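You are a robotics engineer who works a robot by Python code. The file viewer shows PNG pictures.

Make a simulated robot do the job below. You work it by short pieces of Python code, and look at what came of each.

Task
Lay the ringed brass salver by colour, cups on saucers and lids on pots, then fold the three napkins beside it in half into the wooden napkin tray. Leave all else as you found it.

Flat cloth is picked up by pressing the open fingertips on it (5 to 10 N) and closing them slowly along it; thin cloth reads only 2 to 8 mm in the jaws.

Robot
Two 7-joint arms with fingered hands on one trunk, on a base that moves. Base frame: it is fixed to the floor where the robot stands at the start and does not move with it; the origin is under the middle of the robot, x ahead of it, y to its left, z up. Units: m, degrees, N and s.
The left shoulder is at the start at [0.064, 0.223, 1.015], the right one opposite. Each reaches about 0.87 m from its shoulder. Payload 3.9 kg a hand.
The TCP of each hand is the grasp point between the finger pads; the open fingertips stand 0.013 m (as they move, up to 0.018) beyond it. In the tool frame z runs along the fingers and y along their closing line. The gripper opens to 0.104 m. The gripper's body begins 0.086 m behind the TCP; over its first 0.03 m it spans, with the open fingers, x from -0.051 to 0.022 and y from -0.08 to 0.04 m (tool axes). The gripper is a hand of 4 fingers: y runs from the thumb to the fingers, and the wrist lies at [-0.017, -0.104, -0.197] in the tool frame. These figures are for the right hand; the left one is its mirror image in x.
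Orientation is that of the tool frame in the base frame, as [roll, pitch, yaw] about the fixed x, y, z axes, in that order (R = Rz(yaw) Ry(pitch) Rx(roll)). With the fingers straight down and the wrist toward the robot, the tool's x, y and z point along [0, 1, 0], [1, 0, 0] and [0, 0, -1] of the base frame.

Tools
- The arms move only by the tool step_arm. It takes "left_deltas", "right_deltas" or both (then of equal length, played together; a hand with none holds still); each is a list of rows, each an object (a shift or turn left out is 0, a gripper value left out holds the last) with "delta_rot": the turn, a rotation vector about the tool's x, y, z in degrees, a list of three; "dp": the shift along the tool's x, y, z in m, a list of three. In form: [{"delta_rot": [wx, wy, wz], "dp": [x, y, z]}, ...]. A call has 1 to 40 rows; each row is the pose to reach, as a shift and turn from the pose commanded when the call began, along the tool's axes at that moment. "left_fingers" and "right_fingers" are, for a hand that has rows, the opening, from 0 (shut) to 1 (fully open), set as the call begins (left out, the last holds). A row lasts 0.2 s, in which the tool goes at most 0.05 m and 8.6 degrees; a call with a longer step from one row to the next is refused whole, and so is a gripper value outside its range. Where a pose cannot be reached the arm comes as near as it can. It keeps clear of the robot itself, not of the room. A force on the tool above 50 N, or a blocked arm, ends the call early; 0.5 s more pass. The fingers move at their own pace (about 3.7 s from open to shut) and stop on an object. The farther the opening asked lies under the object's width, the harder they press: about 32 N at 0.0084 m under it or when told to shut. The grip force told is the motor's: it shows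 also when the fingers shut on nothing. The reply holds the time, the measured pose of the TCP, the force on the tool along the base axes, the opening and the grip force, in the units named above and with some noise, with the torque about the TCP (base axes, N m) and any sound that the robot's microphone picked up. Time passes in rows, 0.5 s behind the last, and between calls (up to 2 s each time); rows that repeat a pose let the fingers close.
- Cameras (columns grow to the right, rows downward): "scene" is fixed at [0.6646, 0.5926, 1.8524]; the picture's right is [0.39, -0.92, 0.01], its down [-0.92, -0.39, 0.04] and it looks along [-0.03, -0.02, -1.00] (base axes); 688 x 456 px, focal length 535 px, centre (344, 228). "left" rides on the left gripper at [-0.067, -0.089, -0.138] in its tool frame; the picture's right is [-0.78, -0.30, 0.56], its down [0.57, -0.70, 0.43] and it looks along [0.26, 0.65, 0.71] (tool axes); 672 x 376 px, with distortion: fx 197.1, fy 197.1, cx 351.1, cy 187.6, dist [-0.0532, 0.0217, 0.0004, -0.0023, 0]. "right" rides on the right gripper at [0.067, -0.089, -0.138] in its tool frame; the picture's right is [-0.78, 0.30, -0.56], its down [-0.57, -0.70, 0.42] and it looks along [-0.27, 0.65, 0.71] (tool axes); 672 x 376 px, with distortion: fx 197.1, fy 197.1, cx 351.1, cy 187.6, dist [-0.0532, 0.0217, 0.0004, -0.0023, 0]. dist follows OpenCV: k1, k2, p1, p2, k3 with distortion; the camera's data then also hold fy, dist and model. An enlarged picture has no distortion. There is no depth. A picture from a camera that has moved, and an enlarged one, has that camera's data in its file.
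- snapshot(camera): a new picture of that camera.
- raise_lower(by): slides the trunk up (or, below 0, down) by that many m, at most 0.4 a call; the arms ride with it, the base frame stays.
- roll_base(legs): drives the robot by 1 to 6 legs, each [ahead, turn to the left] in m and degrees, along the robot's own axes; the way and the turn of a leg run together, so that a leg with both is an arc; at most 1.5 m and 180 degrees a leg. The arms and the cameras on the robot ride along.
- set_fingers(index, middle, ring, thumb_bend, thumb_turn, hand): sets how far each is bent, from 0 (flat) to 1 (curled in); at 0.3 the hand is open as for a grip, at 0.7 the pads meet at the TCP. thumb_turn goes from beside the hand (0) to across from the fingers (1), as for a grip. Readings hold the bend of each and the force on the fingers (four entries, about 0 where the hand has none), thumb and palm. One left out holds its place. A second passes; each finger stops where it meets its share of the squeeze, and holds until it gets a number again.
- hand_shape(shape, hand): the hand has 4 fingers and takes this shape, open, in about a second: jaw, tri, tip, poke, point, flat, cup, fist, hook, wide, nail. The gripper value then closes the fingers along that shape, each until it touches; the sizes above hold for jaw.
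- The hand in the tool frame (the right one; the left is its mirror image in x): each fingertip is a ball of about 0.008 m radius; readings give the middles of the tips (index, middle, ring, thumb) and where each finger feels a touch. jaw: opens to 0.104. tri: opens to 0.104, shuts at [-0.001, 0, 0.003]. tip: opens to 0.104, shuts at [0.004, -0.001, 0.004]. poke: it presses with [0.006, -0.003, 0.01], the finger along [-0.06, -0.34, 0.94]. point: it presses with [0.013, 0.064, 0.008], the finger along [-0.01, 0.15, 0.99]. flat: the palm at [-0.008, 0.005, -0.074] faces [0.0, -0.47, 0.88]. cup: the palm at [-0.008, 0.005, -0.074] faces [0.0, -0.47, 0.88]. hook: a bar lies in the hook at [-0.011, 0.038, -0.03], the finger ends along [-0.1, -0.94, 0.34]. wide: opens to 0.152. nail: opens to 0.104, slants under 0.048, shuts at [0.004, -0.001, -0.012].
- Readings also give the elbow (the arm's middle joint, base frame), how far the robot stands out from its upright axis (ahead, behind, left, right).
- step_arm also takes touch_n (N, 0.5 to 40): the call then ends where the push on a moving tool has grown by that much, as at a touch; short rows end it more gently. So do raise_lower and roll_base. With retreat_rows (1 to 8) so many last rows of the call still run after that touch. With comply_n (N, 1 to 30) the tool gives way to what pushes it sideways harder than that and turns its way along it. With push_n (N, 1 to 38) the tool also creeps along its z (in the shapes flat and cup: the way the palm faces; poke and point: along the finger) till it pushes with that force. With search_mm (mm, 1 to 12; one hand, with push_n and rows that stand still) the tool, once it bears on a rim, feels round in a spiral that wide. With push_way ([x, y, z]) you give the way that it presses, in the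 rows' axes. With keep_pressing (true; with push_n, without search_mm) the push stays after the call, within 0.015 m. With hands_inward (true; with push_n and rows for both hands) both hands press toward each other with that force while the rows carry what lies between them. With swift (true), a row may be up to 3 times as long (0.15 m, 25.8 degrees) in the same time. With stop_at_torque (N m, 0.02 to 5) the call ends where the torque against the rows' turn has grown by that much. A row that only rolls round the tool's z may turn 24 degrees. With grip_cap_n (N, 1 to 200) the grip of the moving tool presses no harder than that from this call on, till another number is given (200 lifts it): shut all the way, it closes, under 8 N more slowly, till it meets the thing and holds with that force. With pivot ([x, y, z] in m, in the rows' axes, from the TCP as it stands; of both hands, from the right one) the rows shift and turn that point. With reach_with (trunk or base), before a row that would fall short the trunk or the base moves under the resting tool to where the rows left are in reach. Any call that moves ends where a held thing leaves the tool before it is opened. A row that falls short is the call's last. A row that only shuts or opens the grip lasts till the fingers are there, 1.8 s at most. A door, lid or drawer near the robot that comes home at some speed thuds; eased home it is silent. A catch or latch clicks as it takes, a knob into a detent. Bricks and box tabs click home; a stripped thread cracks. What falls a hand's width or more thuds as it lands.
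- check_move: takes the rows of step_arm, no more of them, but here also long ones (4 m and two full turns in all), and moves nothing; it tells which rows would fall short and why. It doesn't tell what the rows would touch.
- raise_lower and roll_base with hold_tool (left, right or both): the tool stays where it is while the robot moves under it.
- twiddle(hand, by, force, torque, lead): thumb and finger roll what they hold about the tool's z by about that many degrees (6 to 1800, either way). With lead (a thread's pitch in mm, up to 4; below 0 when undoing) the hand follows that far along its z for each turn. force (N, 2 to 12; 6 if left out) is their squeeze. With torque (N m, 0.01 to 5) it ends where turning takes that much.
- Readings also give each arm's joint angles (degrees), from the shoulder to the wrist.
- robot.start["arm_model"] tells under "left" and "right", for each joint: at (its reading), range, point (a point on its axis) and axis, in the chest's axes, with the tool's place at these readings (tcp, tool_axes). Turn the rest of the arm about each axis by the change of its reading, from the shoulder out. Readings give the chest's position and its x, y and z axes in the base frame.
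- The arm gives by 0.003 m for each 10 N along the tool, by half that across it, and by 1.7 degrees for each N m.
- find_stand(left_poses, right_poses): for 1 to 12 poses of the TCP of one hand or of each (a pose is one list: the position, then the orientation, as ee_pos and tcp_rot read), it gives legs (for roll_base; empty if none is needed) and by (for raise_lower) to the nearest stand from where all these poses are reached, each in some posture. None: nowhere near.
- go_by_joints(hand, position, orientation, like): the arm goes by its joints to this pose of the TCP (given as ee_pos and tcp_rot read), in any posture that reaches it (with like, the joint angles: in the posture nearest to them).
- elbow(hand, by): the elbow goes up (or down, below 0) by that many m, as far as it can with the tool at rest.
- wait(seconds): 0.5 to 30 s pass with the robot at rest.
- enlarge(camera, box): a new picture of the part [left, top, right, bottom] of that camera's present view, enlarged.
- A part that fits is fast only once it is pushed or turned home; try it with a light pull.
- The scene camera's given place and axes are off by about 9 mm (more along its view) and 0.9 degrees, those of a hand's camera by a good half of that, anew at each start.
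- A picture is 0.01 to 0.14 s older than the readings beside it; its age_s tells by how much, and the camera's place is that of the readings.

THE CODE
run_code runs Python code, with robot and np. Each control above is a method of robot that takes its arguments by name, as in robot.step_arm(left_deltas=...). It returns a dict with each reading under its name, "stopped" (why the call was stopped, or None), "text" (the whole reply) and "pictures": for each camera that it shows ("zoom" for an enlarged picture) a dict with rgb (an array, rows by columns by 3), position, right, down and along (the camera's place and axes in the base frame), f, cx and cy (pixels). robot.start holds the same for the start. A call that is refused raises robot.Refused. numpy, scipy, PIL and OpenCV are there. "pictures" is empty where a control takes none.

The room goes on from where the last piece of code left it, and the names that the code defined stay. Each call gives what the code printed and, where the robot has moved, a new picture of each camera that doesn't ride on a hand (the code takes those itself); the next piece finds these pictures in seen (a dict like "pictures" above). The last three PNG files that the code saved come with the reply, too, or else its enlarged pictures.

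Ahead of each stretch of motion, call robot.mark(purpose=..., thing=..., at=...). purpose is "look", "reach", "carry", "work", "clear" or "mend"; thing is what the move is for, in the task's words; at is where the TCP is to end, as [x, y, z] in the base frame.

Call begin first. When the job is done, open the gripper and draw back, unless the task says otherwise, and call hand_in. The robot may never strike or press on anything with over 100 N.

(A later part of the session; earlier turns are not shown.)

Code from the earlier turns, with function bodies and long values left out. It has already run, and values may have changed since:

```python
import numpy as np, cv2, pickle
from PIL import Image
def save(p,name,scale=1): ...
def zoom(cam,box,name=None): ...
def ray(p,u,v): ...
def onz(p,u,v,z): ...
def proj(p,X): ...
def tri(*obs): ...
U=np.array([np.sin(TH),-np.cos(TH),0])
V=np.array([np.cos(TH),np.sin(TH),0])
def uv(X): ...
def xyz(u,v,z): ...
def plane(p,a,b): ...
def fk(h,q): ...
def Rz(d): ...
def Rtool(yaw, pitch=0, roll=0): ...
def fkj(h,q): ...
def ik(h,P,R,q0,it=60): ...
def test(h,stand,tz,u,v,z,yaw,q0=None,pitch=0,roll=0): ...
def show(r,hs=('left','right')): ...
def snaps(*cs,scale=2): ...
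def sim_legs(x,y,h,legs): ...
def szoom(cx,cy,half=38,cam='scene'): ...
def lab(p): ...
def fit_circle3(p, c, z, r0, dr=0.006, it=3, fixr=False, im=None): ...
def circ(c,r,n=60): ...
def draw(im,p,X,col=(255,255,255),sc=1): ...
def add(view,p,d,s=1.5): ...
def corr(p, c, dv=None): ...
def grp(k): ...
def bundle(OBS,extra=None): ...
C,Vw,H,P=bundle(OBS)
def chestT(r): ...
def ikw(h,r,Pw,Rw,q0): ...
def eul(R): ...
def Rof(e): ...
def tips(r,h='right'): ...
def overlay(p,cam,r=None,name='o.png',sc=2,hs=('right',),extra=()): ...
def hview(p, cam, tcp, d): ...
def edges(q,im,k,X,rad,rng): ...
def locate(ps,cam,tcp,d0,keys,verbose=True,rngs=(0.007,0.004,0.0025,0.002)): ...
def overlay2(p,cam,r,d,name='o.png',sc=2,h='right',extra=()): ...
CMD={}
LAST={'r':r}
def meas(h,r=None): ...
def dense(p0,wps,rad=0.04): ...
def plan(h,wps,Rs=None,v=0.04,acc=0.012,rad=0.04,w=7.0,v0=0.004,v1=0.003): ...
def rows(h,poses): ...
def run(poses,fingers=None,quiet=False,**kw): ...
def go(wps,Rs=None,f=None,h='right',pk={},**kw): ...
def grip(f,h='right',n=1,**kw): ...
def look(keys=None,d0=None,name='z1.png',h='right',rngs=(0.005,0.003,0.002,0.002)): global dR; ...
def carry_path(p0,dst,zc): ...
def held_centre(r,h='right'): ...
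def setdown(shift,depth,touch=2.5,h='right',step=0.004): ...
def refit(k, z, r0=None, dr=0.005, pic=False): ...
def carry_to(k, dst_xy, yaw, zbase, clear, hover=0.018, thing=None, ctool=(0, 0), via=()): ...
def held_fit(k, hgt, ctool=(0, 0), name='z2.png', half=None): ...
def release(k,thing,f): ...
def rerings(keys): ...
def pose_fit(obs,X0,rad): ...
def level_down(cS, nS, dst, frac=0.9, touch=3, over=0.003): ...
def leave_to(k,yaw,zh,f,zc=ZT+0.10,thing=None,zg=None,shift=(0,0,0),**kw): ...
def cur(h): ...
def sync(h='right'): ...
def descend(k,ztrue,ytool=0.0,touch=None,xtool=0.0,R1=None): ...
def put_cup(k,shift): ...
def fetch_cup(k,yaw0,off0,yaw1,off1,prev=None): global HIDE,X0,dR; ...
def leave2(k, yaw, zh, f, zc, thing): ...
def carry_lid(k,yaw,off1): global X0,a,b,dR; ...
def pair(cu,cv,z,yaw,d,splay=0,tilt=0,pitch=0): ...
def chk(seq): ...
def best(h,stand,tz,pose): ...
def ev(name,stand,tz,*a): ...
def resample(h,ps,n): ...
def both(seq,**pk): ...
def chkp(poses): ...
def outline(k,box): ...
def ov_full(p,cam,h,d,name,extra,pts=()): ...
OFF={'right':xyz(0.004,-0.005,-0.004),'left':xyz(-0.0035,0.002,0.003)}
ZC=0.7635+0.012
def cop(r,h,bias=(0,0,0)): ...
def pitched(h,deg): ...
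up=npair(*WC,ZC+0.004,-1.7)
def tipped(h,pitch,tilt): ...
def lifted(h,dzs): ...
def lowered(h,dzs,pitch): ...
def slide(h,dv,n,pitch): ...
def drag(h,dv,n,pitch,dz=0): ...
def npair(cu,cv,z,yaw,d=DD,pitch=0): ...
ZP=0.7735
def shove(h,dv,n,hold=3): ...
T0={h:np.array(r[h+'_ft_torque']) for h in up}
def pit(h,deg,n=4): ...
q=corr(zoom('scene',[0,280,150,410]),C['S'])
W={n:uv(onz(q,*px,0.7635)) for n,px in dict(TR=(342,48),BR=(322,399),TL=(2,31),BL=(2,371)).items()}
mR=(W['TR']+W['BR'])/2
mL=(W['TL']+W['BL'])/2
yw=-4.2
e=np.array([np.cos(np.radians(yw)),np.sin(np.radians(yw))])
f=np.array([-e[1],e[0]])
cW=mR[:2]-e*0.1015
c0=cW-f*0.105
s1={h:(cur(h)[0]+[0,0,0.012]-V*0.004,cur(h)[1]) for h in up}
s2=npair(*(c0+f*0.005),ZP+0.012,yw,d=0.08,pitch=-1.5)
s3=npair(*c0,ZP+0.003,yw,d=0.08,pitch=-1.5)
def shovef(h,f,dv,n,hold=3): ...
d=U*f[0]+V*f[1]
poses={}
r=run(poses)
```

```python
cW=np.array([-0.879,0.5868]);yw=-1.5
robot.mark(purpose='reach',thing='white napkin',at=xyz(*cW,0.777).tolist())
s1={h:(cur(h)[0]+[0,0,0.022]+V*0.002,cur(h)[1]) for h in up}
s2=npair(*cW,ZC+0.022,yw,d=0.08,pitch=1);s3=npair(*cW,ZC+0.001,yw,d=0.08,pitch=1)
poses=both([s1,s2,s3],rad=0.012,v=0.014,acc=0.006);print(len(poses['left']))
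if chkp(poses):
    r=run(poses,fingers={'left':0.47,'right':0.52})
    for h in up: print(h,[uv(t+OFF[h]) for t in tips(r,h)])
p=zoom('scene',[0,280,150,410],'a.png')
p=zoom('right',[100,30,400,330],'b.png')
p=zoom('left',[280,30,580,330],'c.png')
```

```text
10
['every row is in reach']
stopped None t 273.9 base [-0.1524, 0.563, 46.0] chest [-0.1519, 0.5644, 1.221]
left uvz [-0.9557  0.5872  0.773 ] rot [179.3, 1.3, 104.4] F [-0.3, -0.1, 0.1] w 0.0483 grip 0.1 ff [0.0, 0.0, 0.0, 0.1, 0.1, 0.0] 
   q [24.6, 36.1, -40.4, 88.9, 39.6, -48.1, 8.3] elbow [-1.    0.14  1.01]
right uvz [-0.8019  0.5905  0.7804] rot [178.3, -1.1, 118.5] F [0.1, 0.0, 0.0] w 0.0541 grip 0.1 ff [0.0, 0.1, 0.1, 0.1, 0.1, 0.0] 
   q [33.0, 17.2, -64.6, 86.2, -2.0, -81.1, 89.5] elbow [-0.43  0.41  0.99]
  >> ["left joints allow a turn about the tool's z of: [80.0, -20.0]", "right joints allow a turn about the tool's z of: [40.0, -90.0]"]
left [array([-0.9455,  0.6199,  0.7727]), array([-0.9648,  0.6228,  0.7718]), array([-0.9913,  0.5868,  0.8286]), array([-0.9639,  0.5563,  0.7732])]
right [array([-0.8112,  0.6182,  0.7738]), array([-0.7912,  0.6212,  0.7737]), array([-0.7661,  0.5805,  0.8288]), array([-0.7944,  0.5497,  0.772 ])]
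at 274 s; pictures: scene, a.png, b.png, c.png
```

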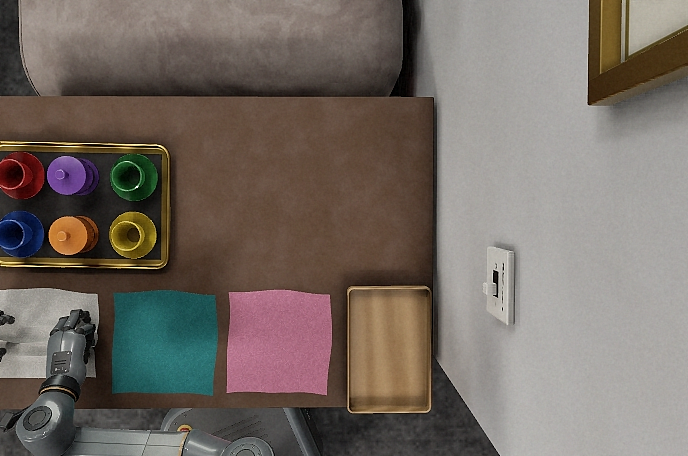

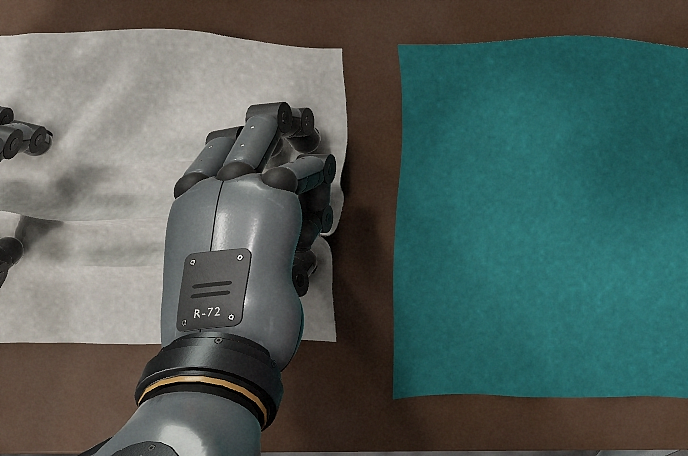

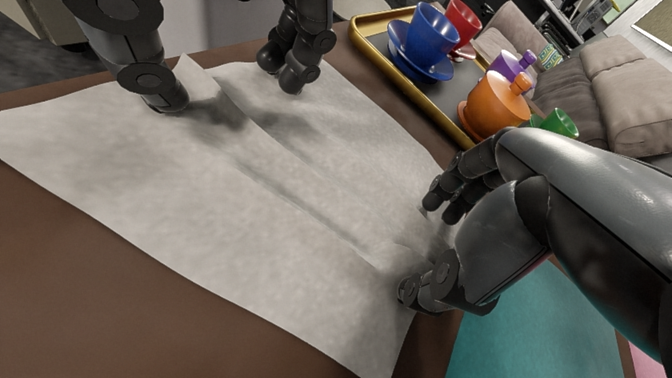

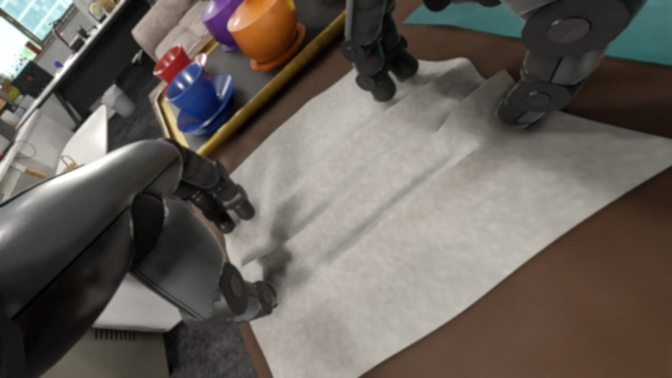

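```python
robot.mark(purpose='work',thing='white napkin',at=xyz(*cW,0.7755).tolist())
r=run({h:[(cur(h)[0]-[0,0,0.001],cur(h)[1])]*6 for h in up},fingers={'left':0,'right':0})
for h in up: print(h,[uv(t+OFF[h]) for t in tips(r,h)])
p=zoom('scene',[0,280,150,410],'a.png')
p=zoom('right',[100,30,400,330],'b.png')
p=zoom('left',[280,30,580,330],'c.png')
```

```text
stopped None t 275.6 base [-0.1524, 0.563, 46.0] chest [-0.152, 0.5644, 1.221]
left uvz [-0.956   0.587   0.7719] rot [179.2, 1.3, 104.4] F [-0.3, 0.1, 0.0] w 0.0042 grip 0.3 ff [0.0, 0.0, 0.0, 0.0, 0.0, 0.0] 
   q [24.5, 36.0, -40.4, 88.7, 39.5, -47.9, 8.2] elbow [-1.    0.14  1.01]
right uvz [-0.8024  0.5905  0.7791] rot [178.3, -1.2, 118.6] F [-0.2, 0.0, 0.3] w 0.0134 grip 0.1 ff [0.1, 0.0, 0.0, 0.0, 0.0, 0.1] 
   q [33.0, 17.1, -64.6, 86.0, -2.1, -80.9, 89.6] elbow [-0.43  0.41  0.99]
  >> ["left joints allow a turn about the tool's z of: [80.0, -20.0]", "right joints allow a turn about the tool's z of: [40.0, -90.0]"]
left [array([-0.9518,  0.596 ,  0.7712]), array([-0.969 ,  0.5996,  0.7698]), array([-0.9916,  0.5865,  0.8275]), array([-0.9624,  0.5752,  0.7716])]
right [array([-0.8079,  0.5985,  0.7712]), array([-0.7892,  0.6007,  0.7715]), array([-0.7664,  0.5806,  0.8274]), array([-0.7975,  0.5684,  0.7712])]
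at 276 s; pictures: scene, a.png, b.png, c.png
```

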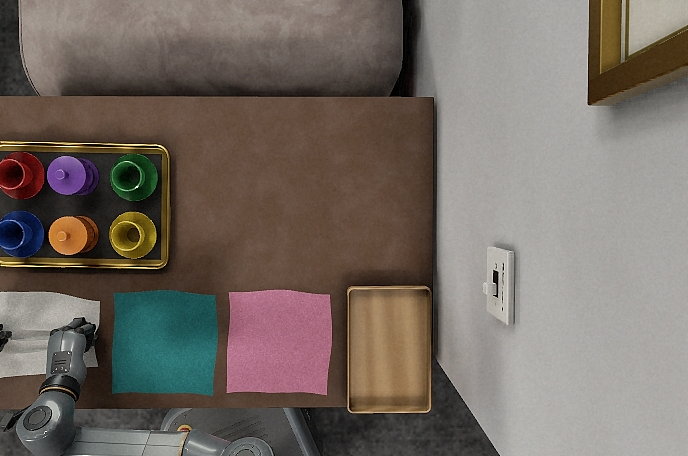

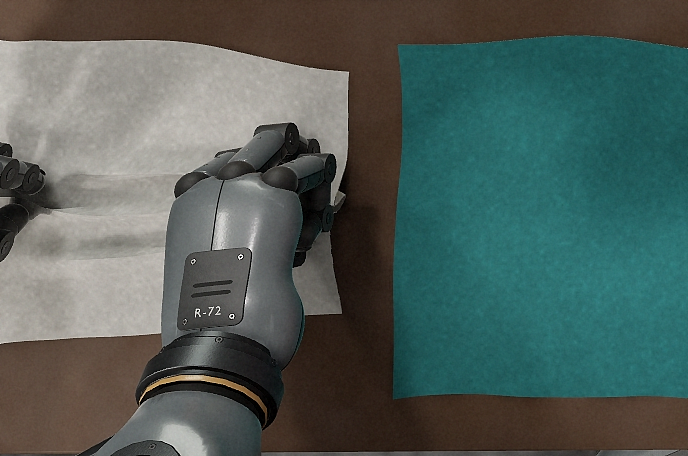

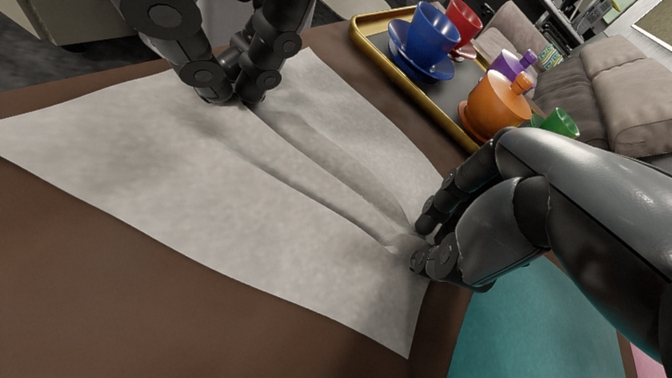

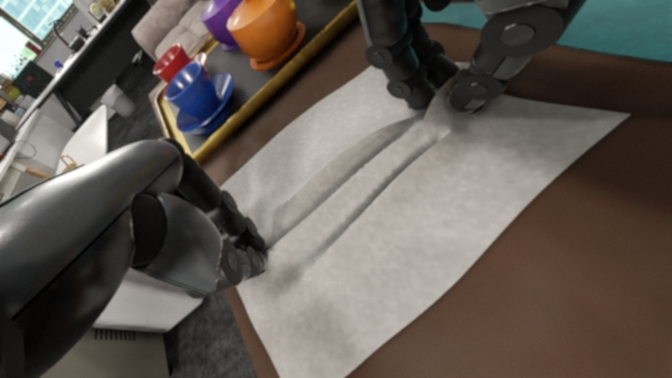

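```python
HT=-46
def rel(cu,cv,yaw,Hfrom,Hto,b=(-0.58,0.084)):
    a=np.radians(Hto-Hfrom);d=np.array([cu-b[0],cv-b[1]]);d=np.array([[np.cos(a),-np.sin(a)],[np.sin(a),np.cos(a)]])@d
    return b[0]+d[0],b[1]+d[1],yaw+Hto-Hfrom
cu,cv,y1=rel(-0.275,0.558,-90,HT,23);print(cu,cv,y1)
for nm,a in (('pre',(-0.275,0.558,0.895,-90)),('mid',(-0.185,0.558,0.84,-90)),('end',(-0.145,0.558,0.785,-90))):
    ev(nm,(-0.58,0.084,HT),0.21,*a)
s1=npair(*cW,ZC+0.075,yw,d=0.08,pitch=1);s2=npair(cu,cv,0.895,y1,d=0.081,pitch=1)
poses=both([s1,s2],rad=0.03,v=0.02,acc=0.004,w=4);poses={h:[cur(h)]+poses[h] for h in up};print(len(poses['left']));chkp(poses)
```

```text
-0.9132148975483569 0.5386084381661188 -21
pre       (-0.58, 0.084, -46) | l m=47 q=[ 31  48 -30  97  72 -64 -16] el=[-0.7   0.54  1.07] | r m=5 q=[  27   -4  -55   91  -18 -110   94] el=[-0.31  0.11  0.97]
mid       (-0.58, 0.084, -46) | l m=65 q=[ 52  42 -57  74  82 -47 -18] el=[-0.61  0.56  1.11] | r m=19 q=[ 28   4 -50  85 -14 -96  93] el=[-0.27  0.09  0.98]
end       (-0.58, 0.084, -46) | l m=47 q=[ 57  27 -61  49  89 -43 -31] el=[-0.54  0.52  1.1 ] | r m=29 q=[ 29   6 -50  76 -11 -86  95] el=[-0.26  0.09  0.98]
14
['every row is in reach']
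at 277 s; pictures: scene
```

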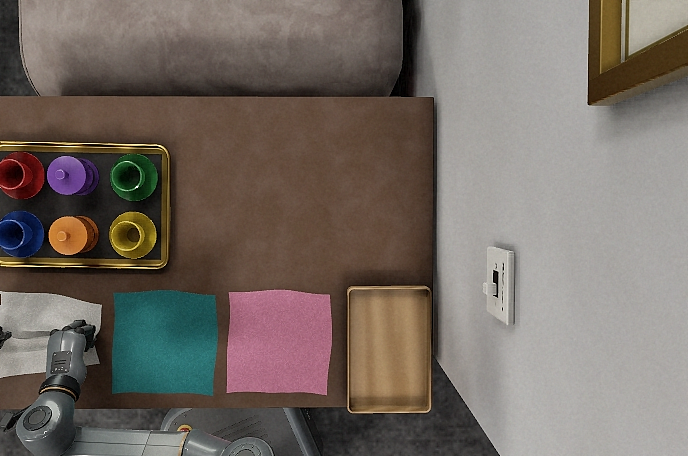

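```python
cu,cv,y1=rel(-0.262,0.558,-90,HT,23);print(cu,cv,y1)
s2=npair(cu,cv,0.892,y1,d=0.081,pitch=1)
poses=both([s1,s2],rad=0.03,v=0.02,acc=0.004,w=4);poses={h:[cur(h)]+poses[h] for h in up}
robot.mark(purpose='carry',thing='white napkin',at=xyz(-0.145,0.558,0.785).tolist())
r=run({h:poses[h][:7] for h in up})
p=zoom('right',[100,30,500,376],'b.png')
p=zoom('left',[200,30,600,376],'c.png')
if not r['stopped'] and min(r['left_width'],r['right_width'])>0.0005:
    r=run({h:poses[h][7:] for h in up})
p=zoom('right',[0,30,500,376],'b2.png')
p=zoom('left',[172,30,672,376],'c2.png')
p=zoom('scene',[0,280,150,410],'a.png')
```

```text
-0.9085561142042682 0.5507449837105824 -21
stopped None t 278.7 base [-0.1524, 0.563, 46.0] chest [-0.1521, 0.5644, 1.2205]
left uvz [-0.9582  0.5859  0.8408] rot [179.2, 1.3, 104.4] F [-0.2, -0.2, 0.2] w 0.0 grip 2.5 ff [0.0, 0.0, 0.1, 0.0, 0.0, 0.1] 
   q [25.9, 40.4, -36.7, 98.2, 42.4, -56.4, 10.9] elbow [-1.02  0.13  1.03]
right uvz [-0.8067  0.5816  0.8558] rot [178.3, -1.4, 117.1] F [0.3, 0.1, -0.2] w 0.0 grip 31.6 ff [0.0, 0.1, 0.1, 0.1, 0.1, 0.0] 
   q [35.5, 17.3, -60.5, 96.3, 0.5, -92.7, 86.6] elbow [-0.44  0.42  1.  ]
  >> ["left joints allow a turn about the tool's z of: [100.0, -10.0]", "right joints allow a turn about the tool's z of: [40.0, -240.0]"]
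at 279 s; pictures: scene, b2.png, c2.png, a.png
```

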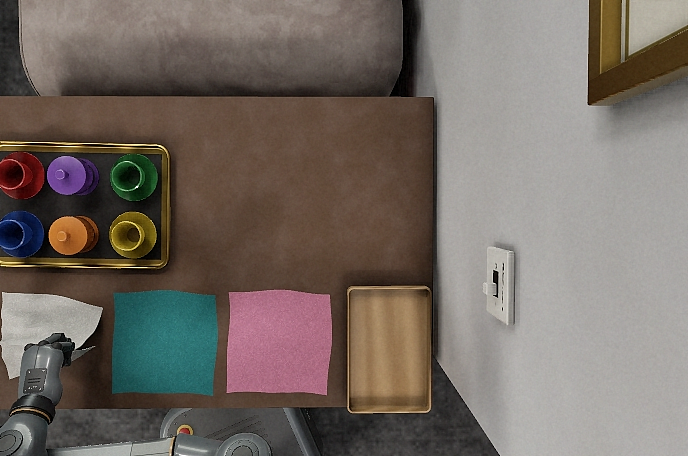

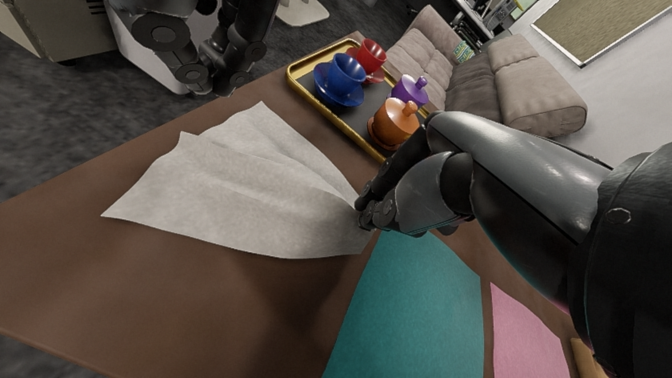

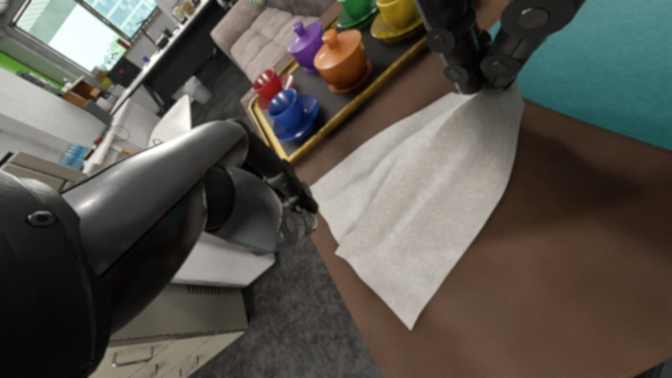

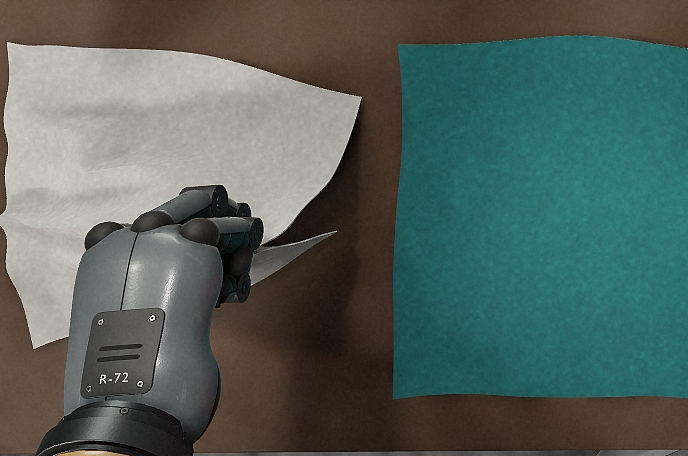

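```python
pS=zoom('scene',[0,285,75,385],'a.png')
pR=zoom('right',[90,80,370,270],'b.png')
pL=zoom('left',[290,130,470,340],'c.png')
```

```text
at 279 s; pictures: a.png, b.png, c.png
```

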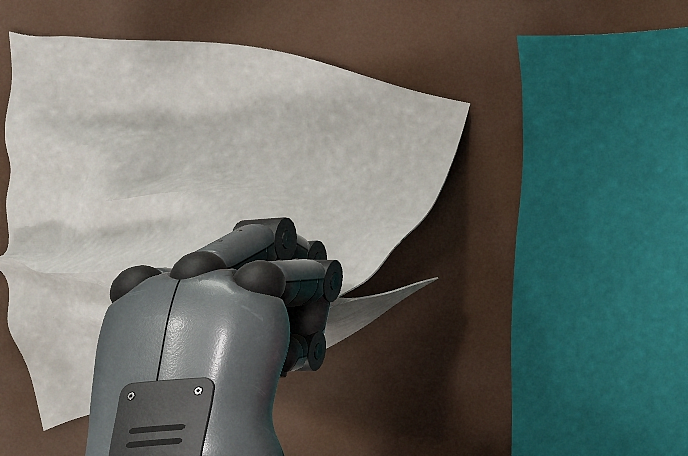

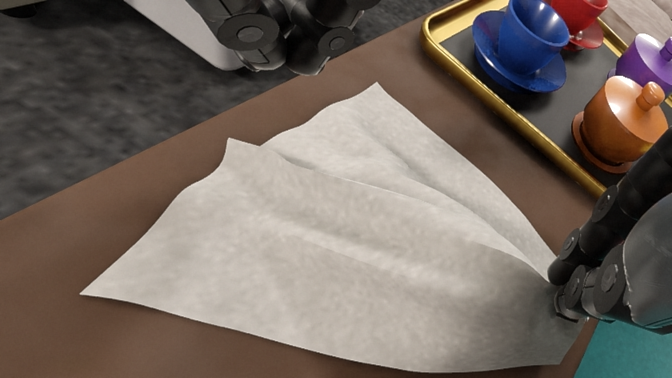

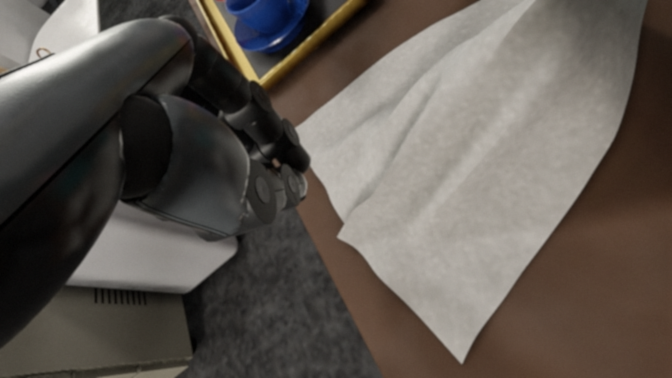

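```python
qS,qR,qL=corr(pS,C['S']),corr(pR,C['R']),corr(pL,C['L'])
for n,(a,b,c) in dict(peak=((-3,262),(229,138),(337,237)),near=((44,430),(80,293),(462,363)),far=((10,32),(377,82),(298,127))).items():
    try: print(n,[uv(x) if np.shape(x)==(3,) else x for x in [tri([(qR,*b),(qL,*c)])[0],tri([(qR,*b),(qS,*a)])[0],tri([(qL,*c),(qS,*a)])[0]]],uv(onz(qS,*a,0.7635)))
    except Exception as e: print(e)
```

```text
not enough values to unpack (expected 3, got 2)
not enough values to unpack (expected 3, got 2)
not enough values to unpack (expected 3, got 2)
at 279 s; pictures: none, as the robot has not moved
```

```python
for n,(a,b,c) in dict(peak=((-3,262),(229,138),(337,237)),near=((44,430),(80,293),(462,363)),far=((10,32),(377,82),(298,127))).items():
    print(n,[(uv(x),e_) for x,e_ in [tri((qR,*b),(qL,*c)),tri((qR,*b),(qS,*a)),tri((qL,*c),(qS,*a))]],uv(onz(qS,*a,0.7635)))
```

```text
peak [(array([-0.9643,  0.5645,  0.8048]), [0.0029, 0.0029]), (array([-0.9704,  0.5764,  0.7815]), [0.0061, 0.0061]), (array([-0.9731,  0.5744,  0.7696]), [0.0021, 0.0021])] [-0.9747  0.5722  0.7635]
near [(array([-0.947 ,  0.4954,  0.7975]), [0.0023, 0.0023]), (array([-0.9558,  0.4985,  0.7693]), [0.0033, 0.0033]), (array([-0.9549,  0.4949,  0.7634]), [0.0014, 0.0014])] [-0.9558  0.4959  0.7635]
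far [(array([-0.9479,  0.6337,  0.8137]), [0.0035, 0.0035]), (array([-0.9671,  0.6765,  0.7685]), [0.0035, 0.0035]), (array([-0.9626,  0.6744,  0.7623]), [0.0039, 0.0039])] [-0.9662  0.6757  0.7635]
at 279 s; pictures: none, as the robot has not moved
```

```python
robot.mark(purpose='mend',thing='white napkin',at=xyz(-0.948,0.585,0.776).tolist())
def one(h,u,v,z,yaw,pitch=1):
    pp=npair(u,v,z,yaw,d=0,pitch=pitch);return pp[h]
L1=one('left',-0.952,0.585,0.80,-1.5);L2=one('left',-0.948,0.585,ZC+0.001,-1.5)
R1=one('right',-0.792,0.580,0.82,-1.5);R2=one('right',-0.788,0.581,0.797,-1.5)
poses=both([{'left':L1,'right':R1},{'left':L2,'right':R2}],rad=0.02,v=0.012,acc=0.005);print(len(poses['left']))
r=run(poses,fingers={'left':0.33})
for h in up: print(h,[uv(t+OFF[h]) for t in tips(r,h)])
pS=zoom('scene',[0,285,75,385],'a.png')
pR=zoom('right',[90,30,370,220],'b.png')
pL=zoom('left',[290,150,490,340],'c.png')
```

```text
8
stopped None t 281.0 base [-0.1524, 0.563, 46.0] chest [-0.1519, 0.5643, 1.221]
left uvz [-0.9443  0.5832  0.7728] rot [179.3, 1.3, 104.4] F [-0.4, -0.1, 0.1] w 0.0342 grip 0.1 ff [0.0, 0.0, 0.0, 0.0, 0.0, 0.0] 
   q [23.5, 35.6, -40.5, 90.6, 37.5, -48.7, 9.9] elbow [-1.    0.13  1.01]
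right uvz [-0.7906  0.5869  0.8008] rot [178.4, -1.2, 118.1] F [0.0, 0.3, 0.2] w 0.0 grip 32.0 ff [0.0, 0.0, 0.0, 0.1, 0.0, 0.0] 
   q [32.3, 19.7, -63.5, 92.1, -1.4, -84.5, 88.6] elbow [-0.42  0.42  0.99]
  >> ["left joints allow a turn about the tool's z of: [90.0, -10.0]", "right joints allow a turn about the tool's z of: [40.0, -190.0]"]
left [array([-0.9354,  0.609 ,  0.772 ]), array([-0.955 ,  0.6112,  0.7724]), array([-0.9798,  0.5818,  0.8295]), array([-0.9511,  0.5601,  0.773 ])]
right [array([-0.7939,  0.585 ,  0.7929]), array([-0.7766,  0.5872,  0.7921]), array([-0.7549,  0.5791,  0.8615]), array([-0.784 ,  0.577 ,  0.7924])]
at 281 s; pictures: scene, a.png, b.png, c.png
```

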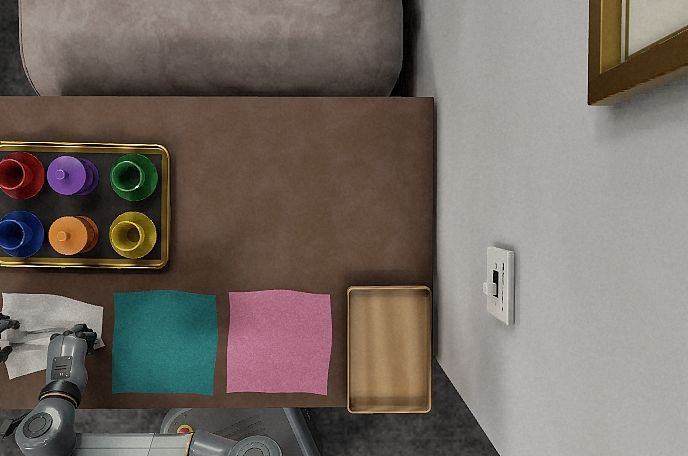

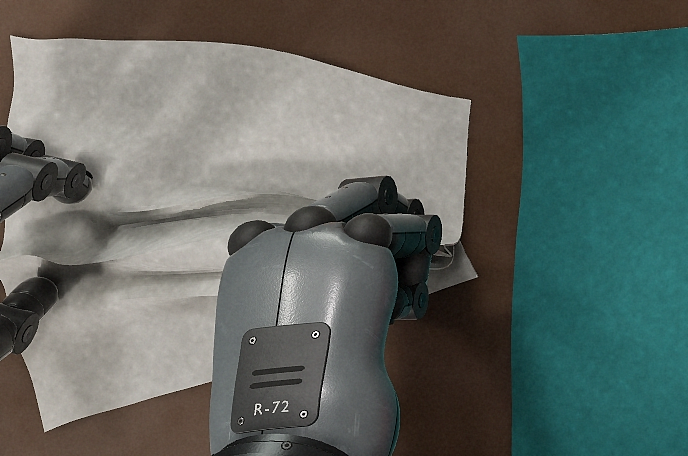

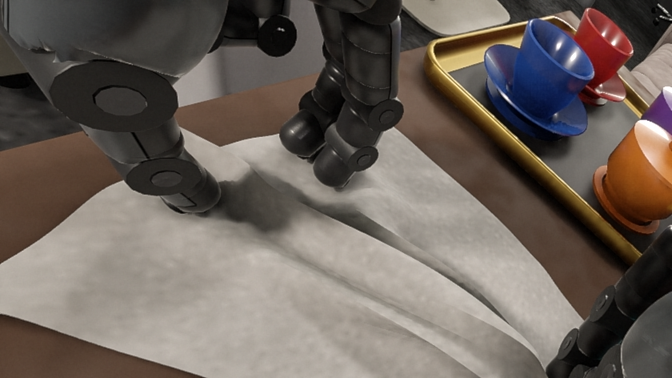

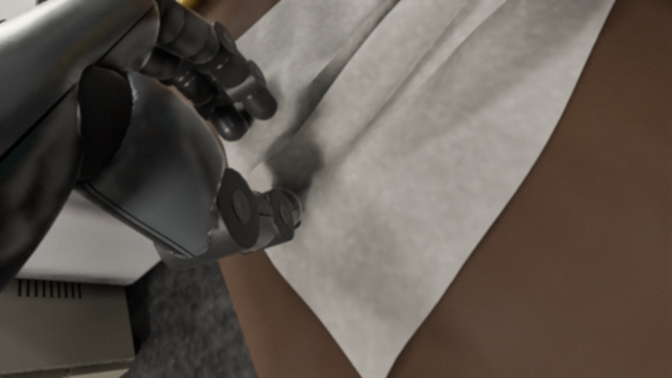

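```python
robot.mark(purpose='work',thing='white napkin',at=xyz(-0.948,0.585,0.775).tolist())
r=run({'left':[cur('left')]*4},push_n=3.5)
print([uv(t+OFF['left']) for t in tips(r,'left')],cop(r,'left',T0['left']))
r=run({'left':[cur('left')]*8},fingers={'left':0},push_n=3.5)
print([uv(t+OFF['left']) for t in tips(r,'left')])
pS=zoom('scene',[0,285,75,385],'a.png')
pR=zoom('right',[90,30,370,220],'b.png')
pL=zoom('left',[290,150,490,340],'c.png')
```

```text
stopped None t 282.3 base [-0.1524, 0.563, 46.0] chest [-0.1524, 0.5638, 1.221]
left uvz [-0.9443  0.5839  0.771 ] rot [179.2, 1.2, 104.4] F [-1.0, 0.3, 5.0] w 0.0326 grip 0.1 ff [0.0, 0.0, 0.1, 0.1, 1.0, 0.0] 
   q [23.6, 35.3, -40.7, 90.0, 37.4, -48.4, 9.7] elbow [-1.    0.13  1.01]
  >> ["left joints allow a turn about the tool's z of: [90.0, -10.0]"]
[array([-0.9354,  0.6097,  0.7702]), array([-0.955 ,  0.6119,  0.7707]), array([-0.9797,  0.5824,  0.8278]), array([-0.9512,  0.5607,  0.7712])] [-0.0001 -0.0265]
stopped None t 285.6 base [-0.1524, 0.563, 46.0] chest [-0.1523, 0.5639, 1.221]
left uvz [-0.9441  0.5836  0.7709] rot [178.9, 1.2, 104.4] F [-0.9, -0.4, 4.3] w 0.0 grip 31.4 ff [0.0, 0.0, 0.0, 0.0, 1.6, 0.1] 
   q [23.3, 35.4, -40.6, 90.2, 37.1, -48.2, 9.8] elbow [-1.    0.13  1.01]
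  >> ["left joints allow a turn about the tool's z of: [90.0, -10.0]"]
[array([-0.9405,  0.5881,  0.7704]), array([-0.9579,  0.5892,  0.7699]), array([-0.9794,  0.5844,  0.8374]), array([-0.9512,  0.578 ,  0.7699])]
at 286 s; pictures: scene, a.png, b.png, c.png
```

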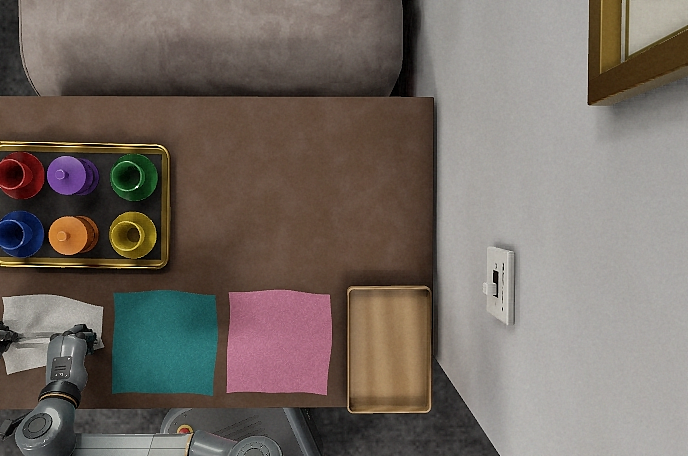

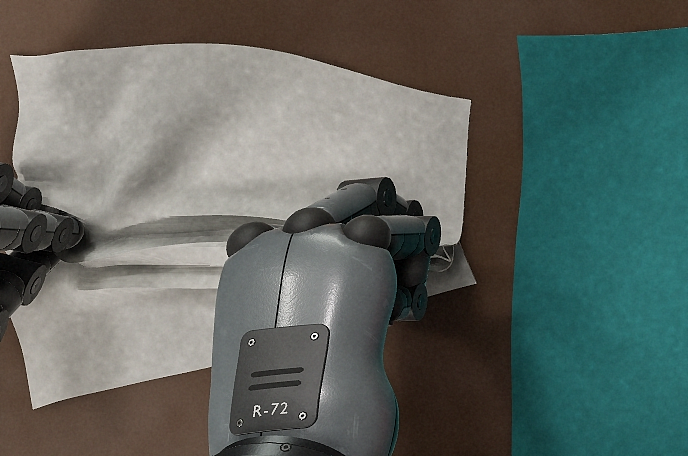

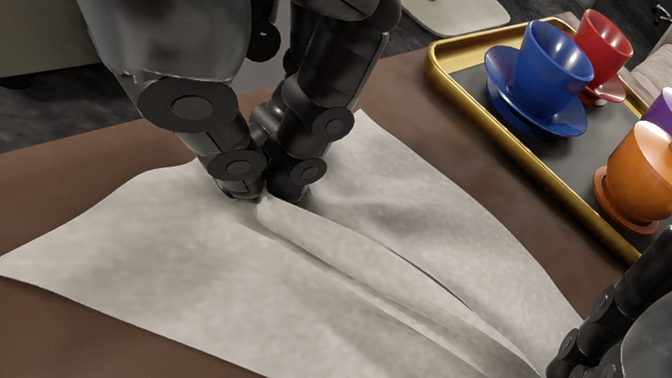

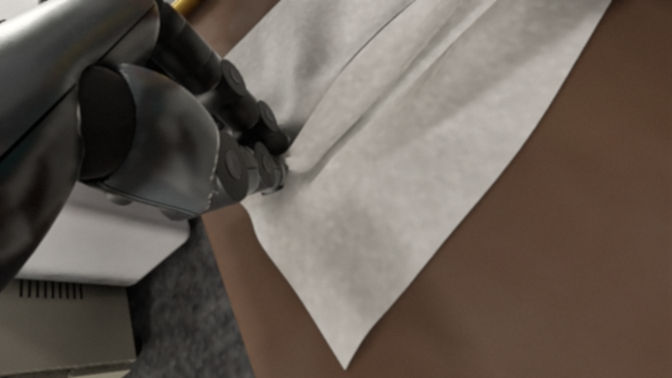

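```python
robot.mark(purpose='carry',thing='white napkin',at=xyz(-0.145,0.558,0.785).tolist())
s0=npair(-0.868,0.583,0.803,-1.5,d=0.08,pitch=1);s1=npair(-0.868,0.583,0.855,-1.5,d=0.08,pitch=1);s2=npair(cu,cv,0.892,y1,d=0.08,pitch=1)
s0['right']=(cur('right')[0]+[0,0,0.008],s0['right'][1])
poses=both([s0,s1,s2],rad=0.02,v=0.02,acc=0.004,w=4);print(len(poses['left']))
if chkp(poses): r=run(poses)
p=zoom('right',[0,30,500,376],'b2.png')
p=zoom('left',[172,30,672,376],'c2.png')
p=zoom('scene',[0,280,150,456],'a.png')
```

```text
12
['every row is in reach']
stopped None t 288.3 base [-0.1524, 0.563, 46.0] chest [-0.1523, 0.5646, 1.2204]
left uvz [-0.9801  0.578   0.8894] rot [178.9, 1.2, 85.0] F [-0.3, 0.1, -0.1] w 0.0 grip 32.3 ff [0.0, 0.0, 0.1, 0.0, 0.0, 0.1] 
   q [31.5, 47.1, -32.2, 97.4, 67.7, -61.5, -16.0] elbow [-1.05  0.14  1.06]
right uvz [-0.8379  0.5273  0.8958] rot [178.2, -1.3, 99.1] F [0.0, 0.4, -0.1] w 0.0 grip 32.2 ff [0.1, 0.0, 0.1, 0.1, 0.1, 0.1] 
   q [38.6, 2.7, -60.3, 90.4, -4.0, -112.4, 100.2] elbow [-0.51  0.4   1.  ]
  >> ["left joints allow a turn about the tool's z of: [100.0, -10.0]", "right joints allow a turn about the tool's z of: [0.0, -250.0]"]
at 289 s; pictures: scene, b2.png, c2.png, a.png
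```

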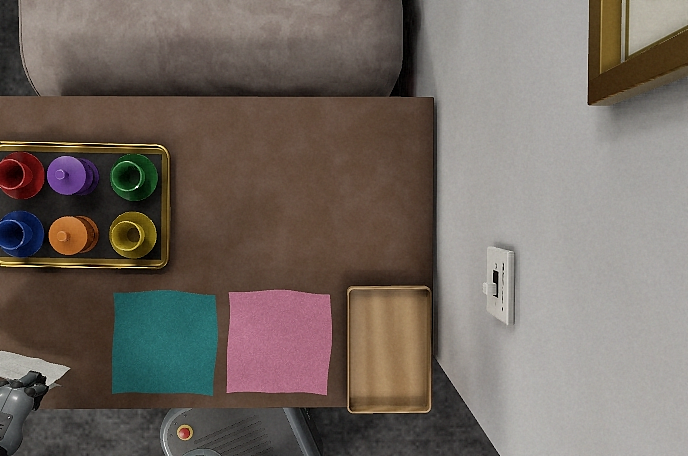

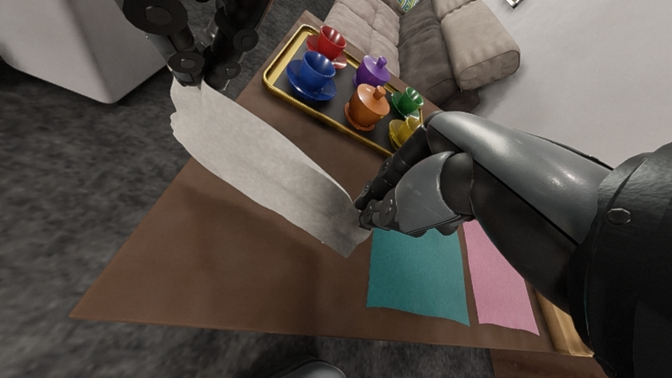

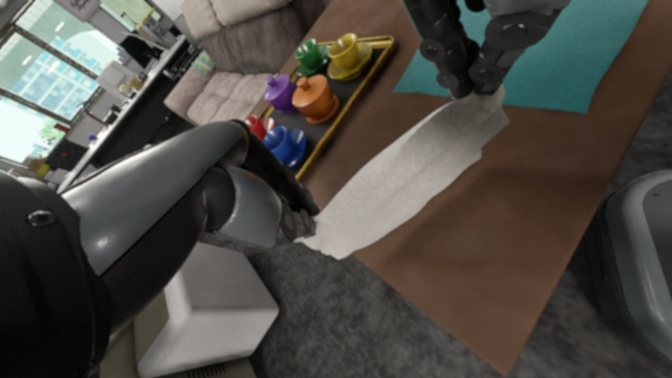

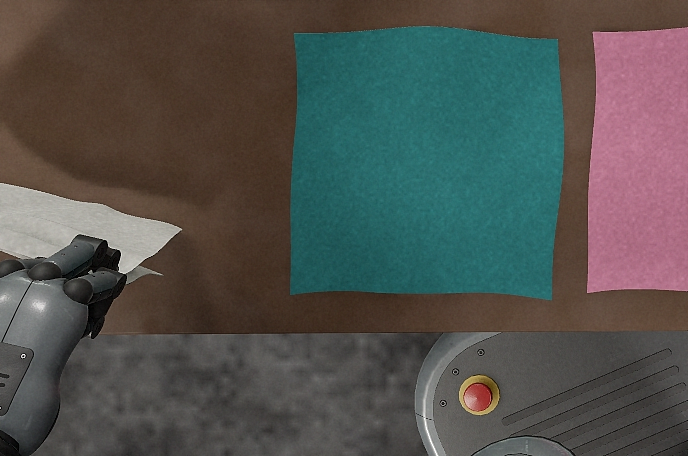

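```python
pR=zoom('right',[130,50,400,290],'b.png');pL=zoom('left',[270,60,540,290],'c.png');pS=zoom('scene',[0,340,90,410],'a.png')
```

```text
at 289 s; pictures: b.png, c.png, a.png
```

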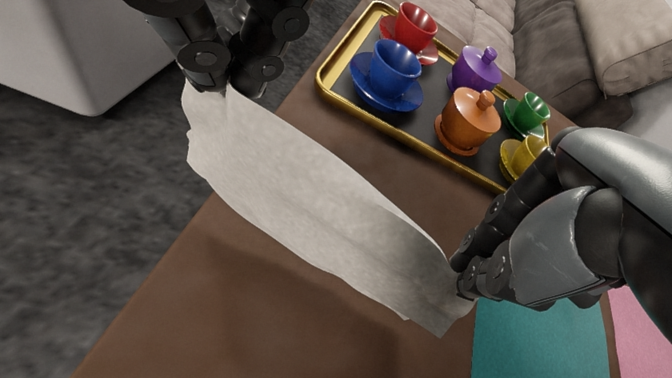

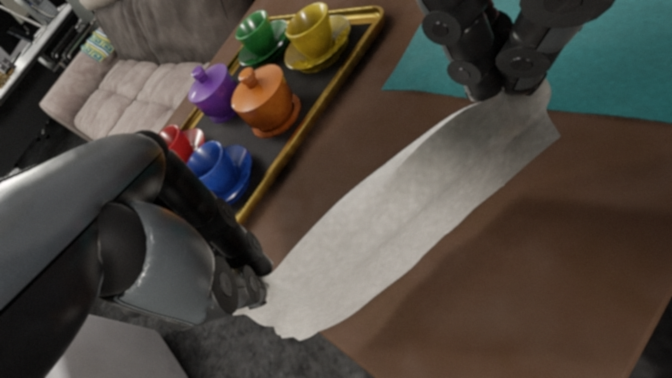

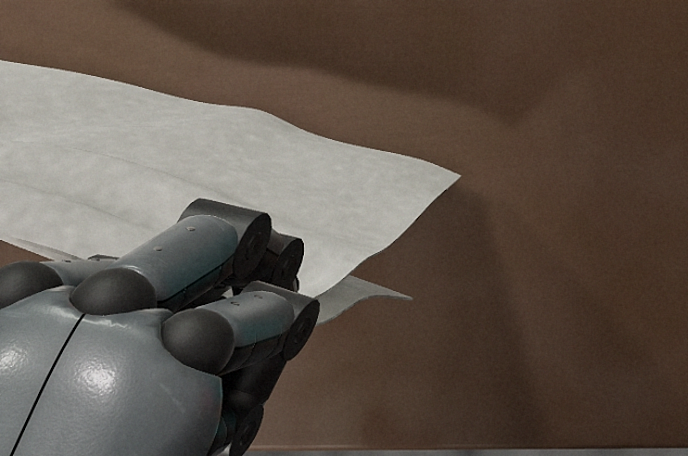

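```python
r=robot.roll_base(legs=[[0,-69]]);LAST['r']=r;CMD.clear();show(r,up)
pR=zoom('right',[0,30,500,376],'b.png');pL=zoom('left',[172,30,672,376],'c.png');pS=zoom('scene',[270,260,470,440],'a.png')
```

```text
stopped None t 292.9 base [-0.1485, 0.5658, -22.7] chest [-0.1517, 0.5647, 1.2204]
left uvz [-0.2595  0.6341  0.8895] rot [178.9, 1.3, 15.8] F [-0.9, -0.1, 0.0] w 0.0 grip 32.3 ff [0.0, 0.1, 0.1, 0.0, 0.1, 0.1] 
   q [31.6, 47.1, -32.1, 97.2, 68.0, -61.6, -16.4] elbow [-0.69  0.54  1.06]
right uvz [-0.2547  0.4831  0.8956] rot [178.2, -1.3, 29.8] F [1.0, 0.4, 0.0] w 0.0 grip 32.0 ff [0.0, 0.0, 0.0, 0.0, 0.0, 0.1] 
   q [38.5, 2.5, -60.1, 90.3, -4.1, -112.6, 100.4] elbow [-0.26  0.13  1.  ]
at 293 s; pictures: scene, b.png, c.png, a.png
```

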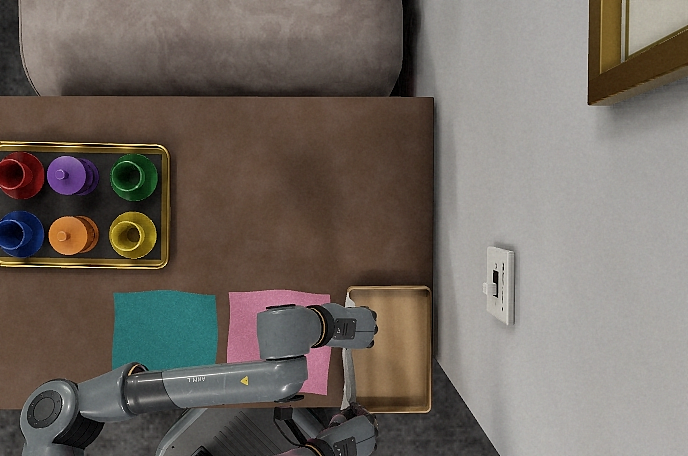

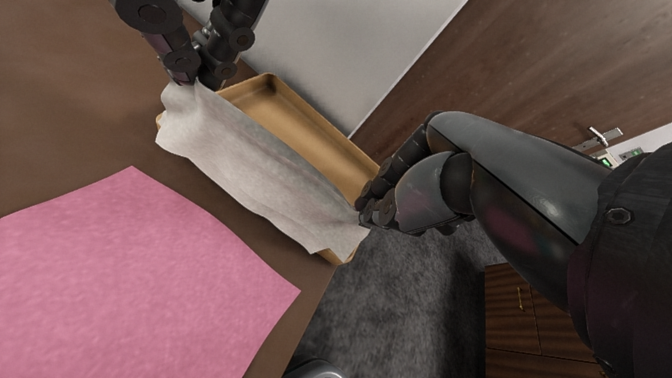

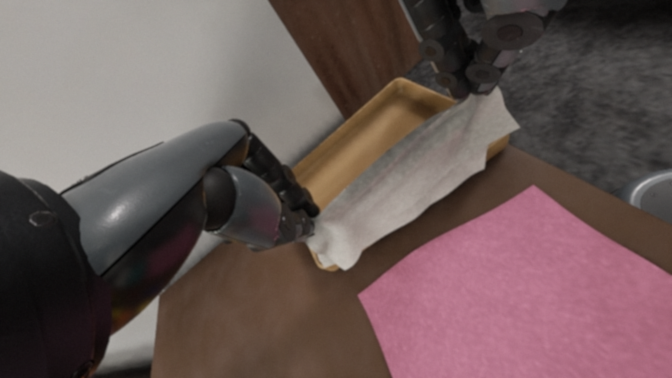

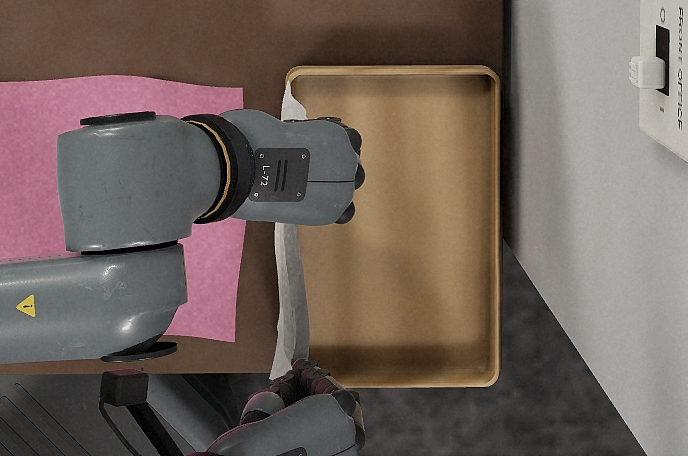

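```python
OFF0={h:OFF[h].copy() for h in up}
def setoff(H):
    for h in up: OFF[h]=Rz(H-23)@OFF0[h]
setoff(-46)
qS=corr(pS,C['S'])
print(uv(onz(qS,288,80,0.812)),uv(onz(qS,272,378,0.83)),uv(onz(qS,309,355,0.88)))
rim=[(300,66),(485,66),(496,70),(500,80),(499,375),(495,384),(485,387),(345,387)]
pR2=zoom('right',[180,40,420,230]);pL2=zoom('left',[270,50,540,260])
for p_,cam,h,nm in ((pR2,'R','right','b.png'),(pL2,'L','left','c.png')):
    q_=corr(p_,C[cam]);q_['position']=q_['position']+OFF[h];im=p_['rgb'].copy()
    for z,col in ((0.7616,(255,0,0)),(0.78,(0,255,0)),(0.80,(0,0,255))):
        X=np.array([onz(qS,a,b,z) for a,b in rim]);px=proj(q_,X).astype(np.int32);cv2.polylines(im,[px],False,col,1,cv2.LINE_AA)
    Image.fromarray(im).resize((1344,752)).save(nm)
print([uv(onz(qS,a,b,0.787)) for a,b in rim+[(305,76),(492,76),(490,378),(285,80)]])
```

```text
[-0.2631  0.6805  0.812 ] [-0.2764  0.4536  0.83  ] [-0.2497  0.4894  0.88  ]
[array([-0.2531,  0.6877,  0.787 ]), array([-0.1062,  0.6869,  0.787 ]), array([-0.0974,  0.6837,  0.787 ]), array([-0.0942,  0.6757,  0.787 ]), array([-0.0943,  0.4382,  0.787 ]), array([-0.0975,  0.4309,  0.787 ]), array([-0.1055,  0.4286,  0.787 ]), array([-0.2178,  0.4295,  0.787 ]), array([-0.2492,  0.6797,  0.787 ]), array([-0.1006,  0.6789,  0.787 ]), array([-0.1015,  0.4358,  0.787 ]), array([-0.265 ,  0.6766,  0.787 ])]
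at 293 s; pictures: b.png, c.png
```

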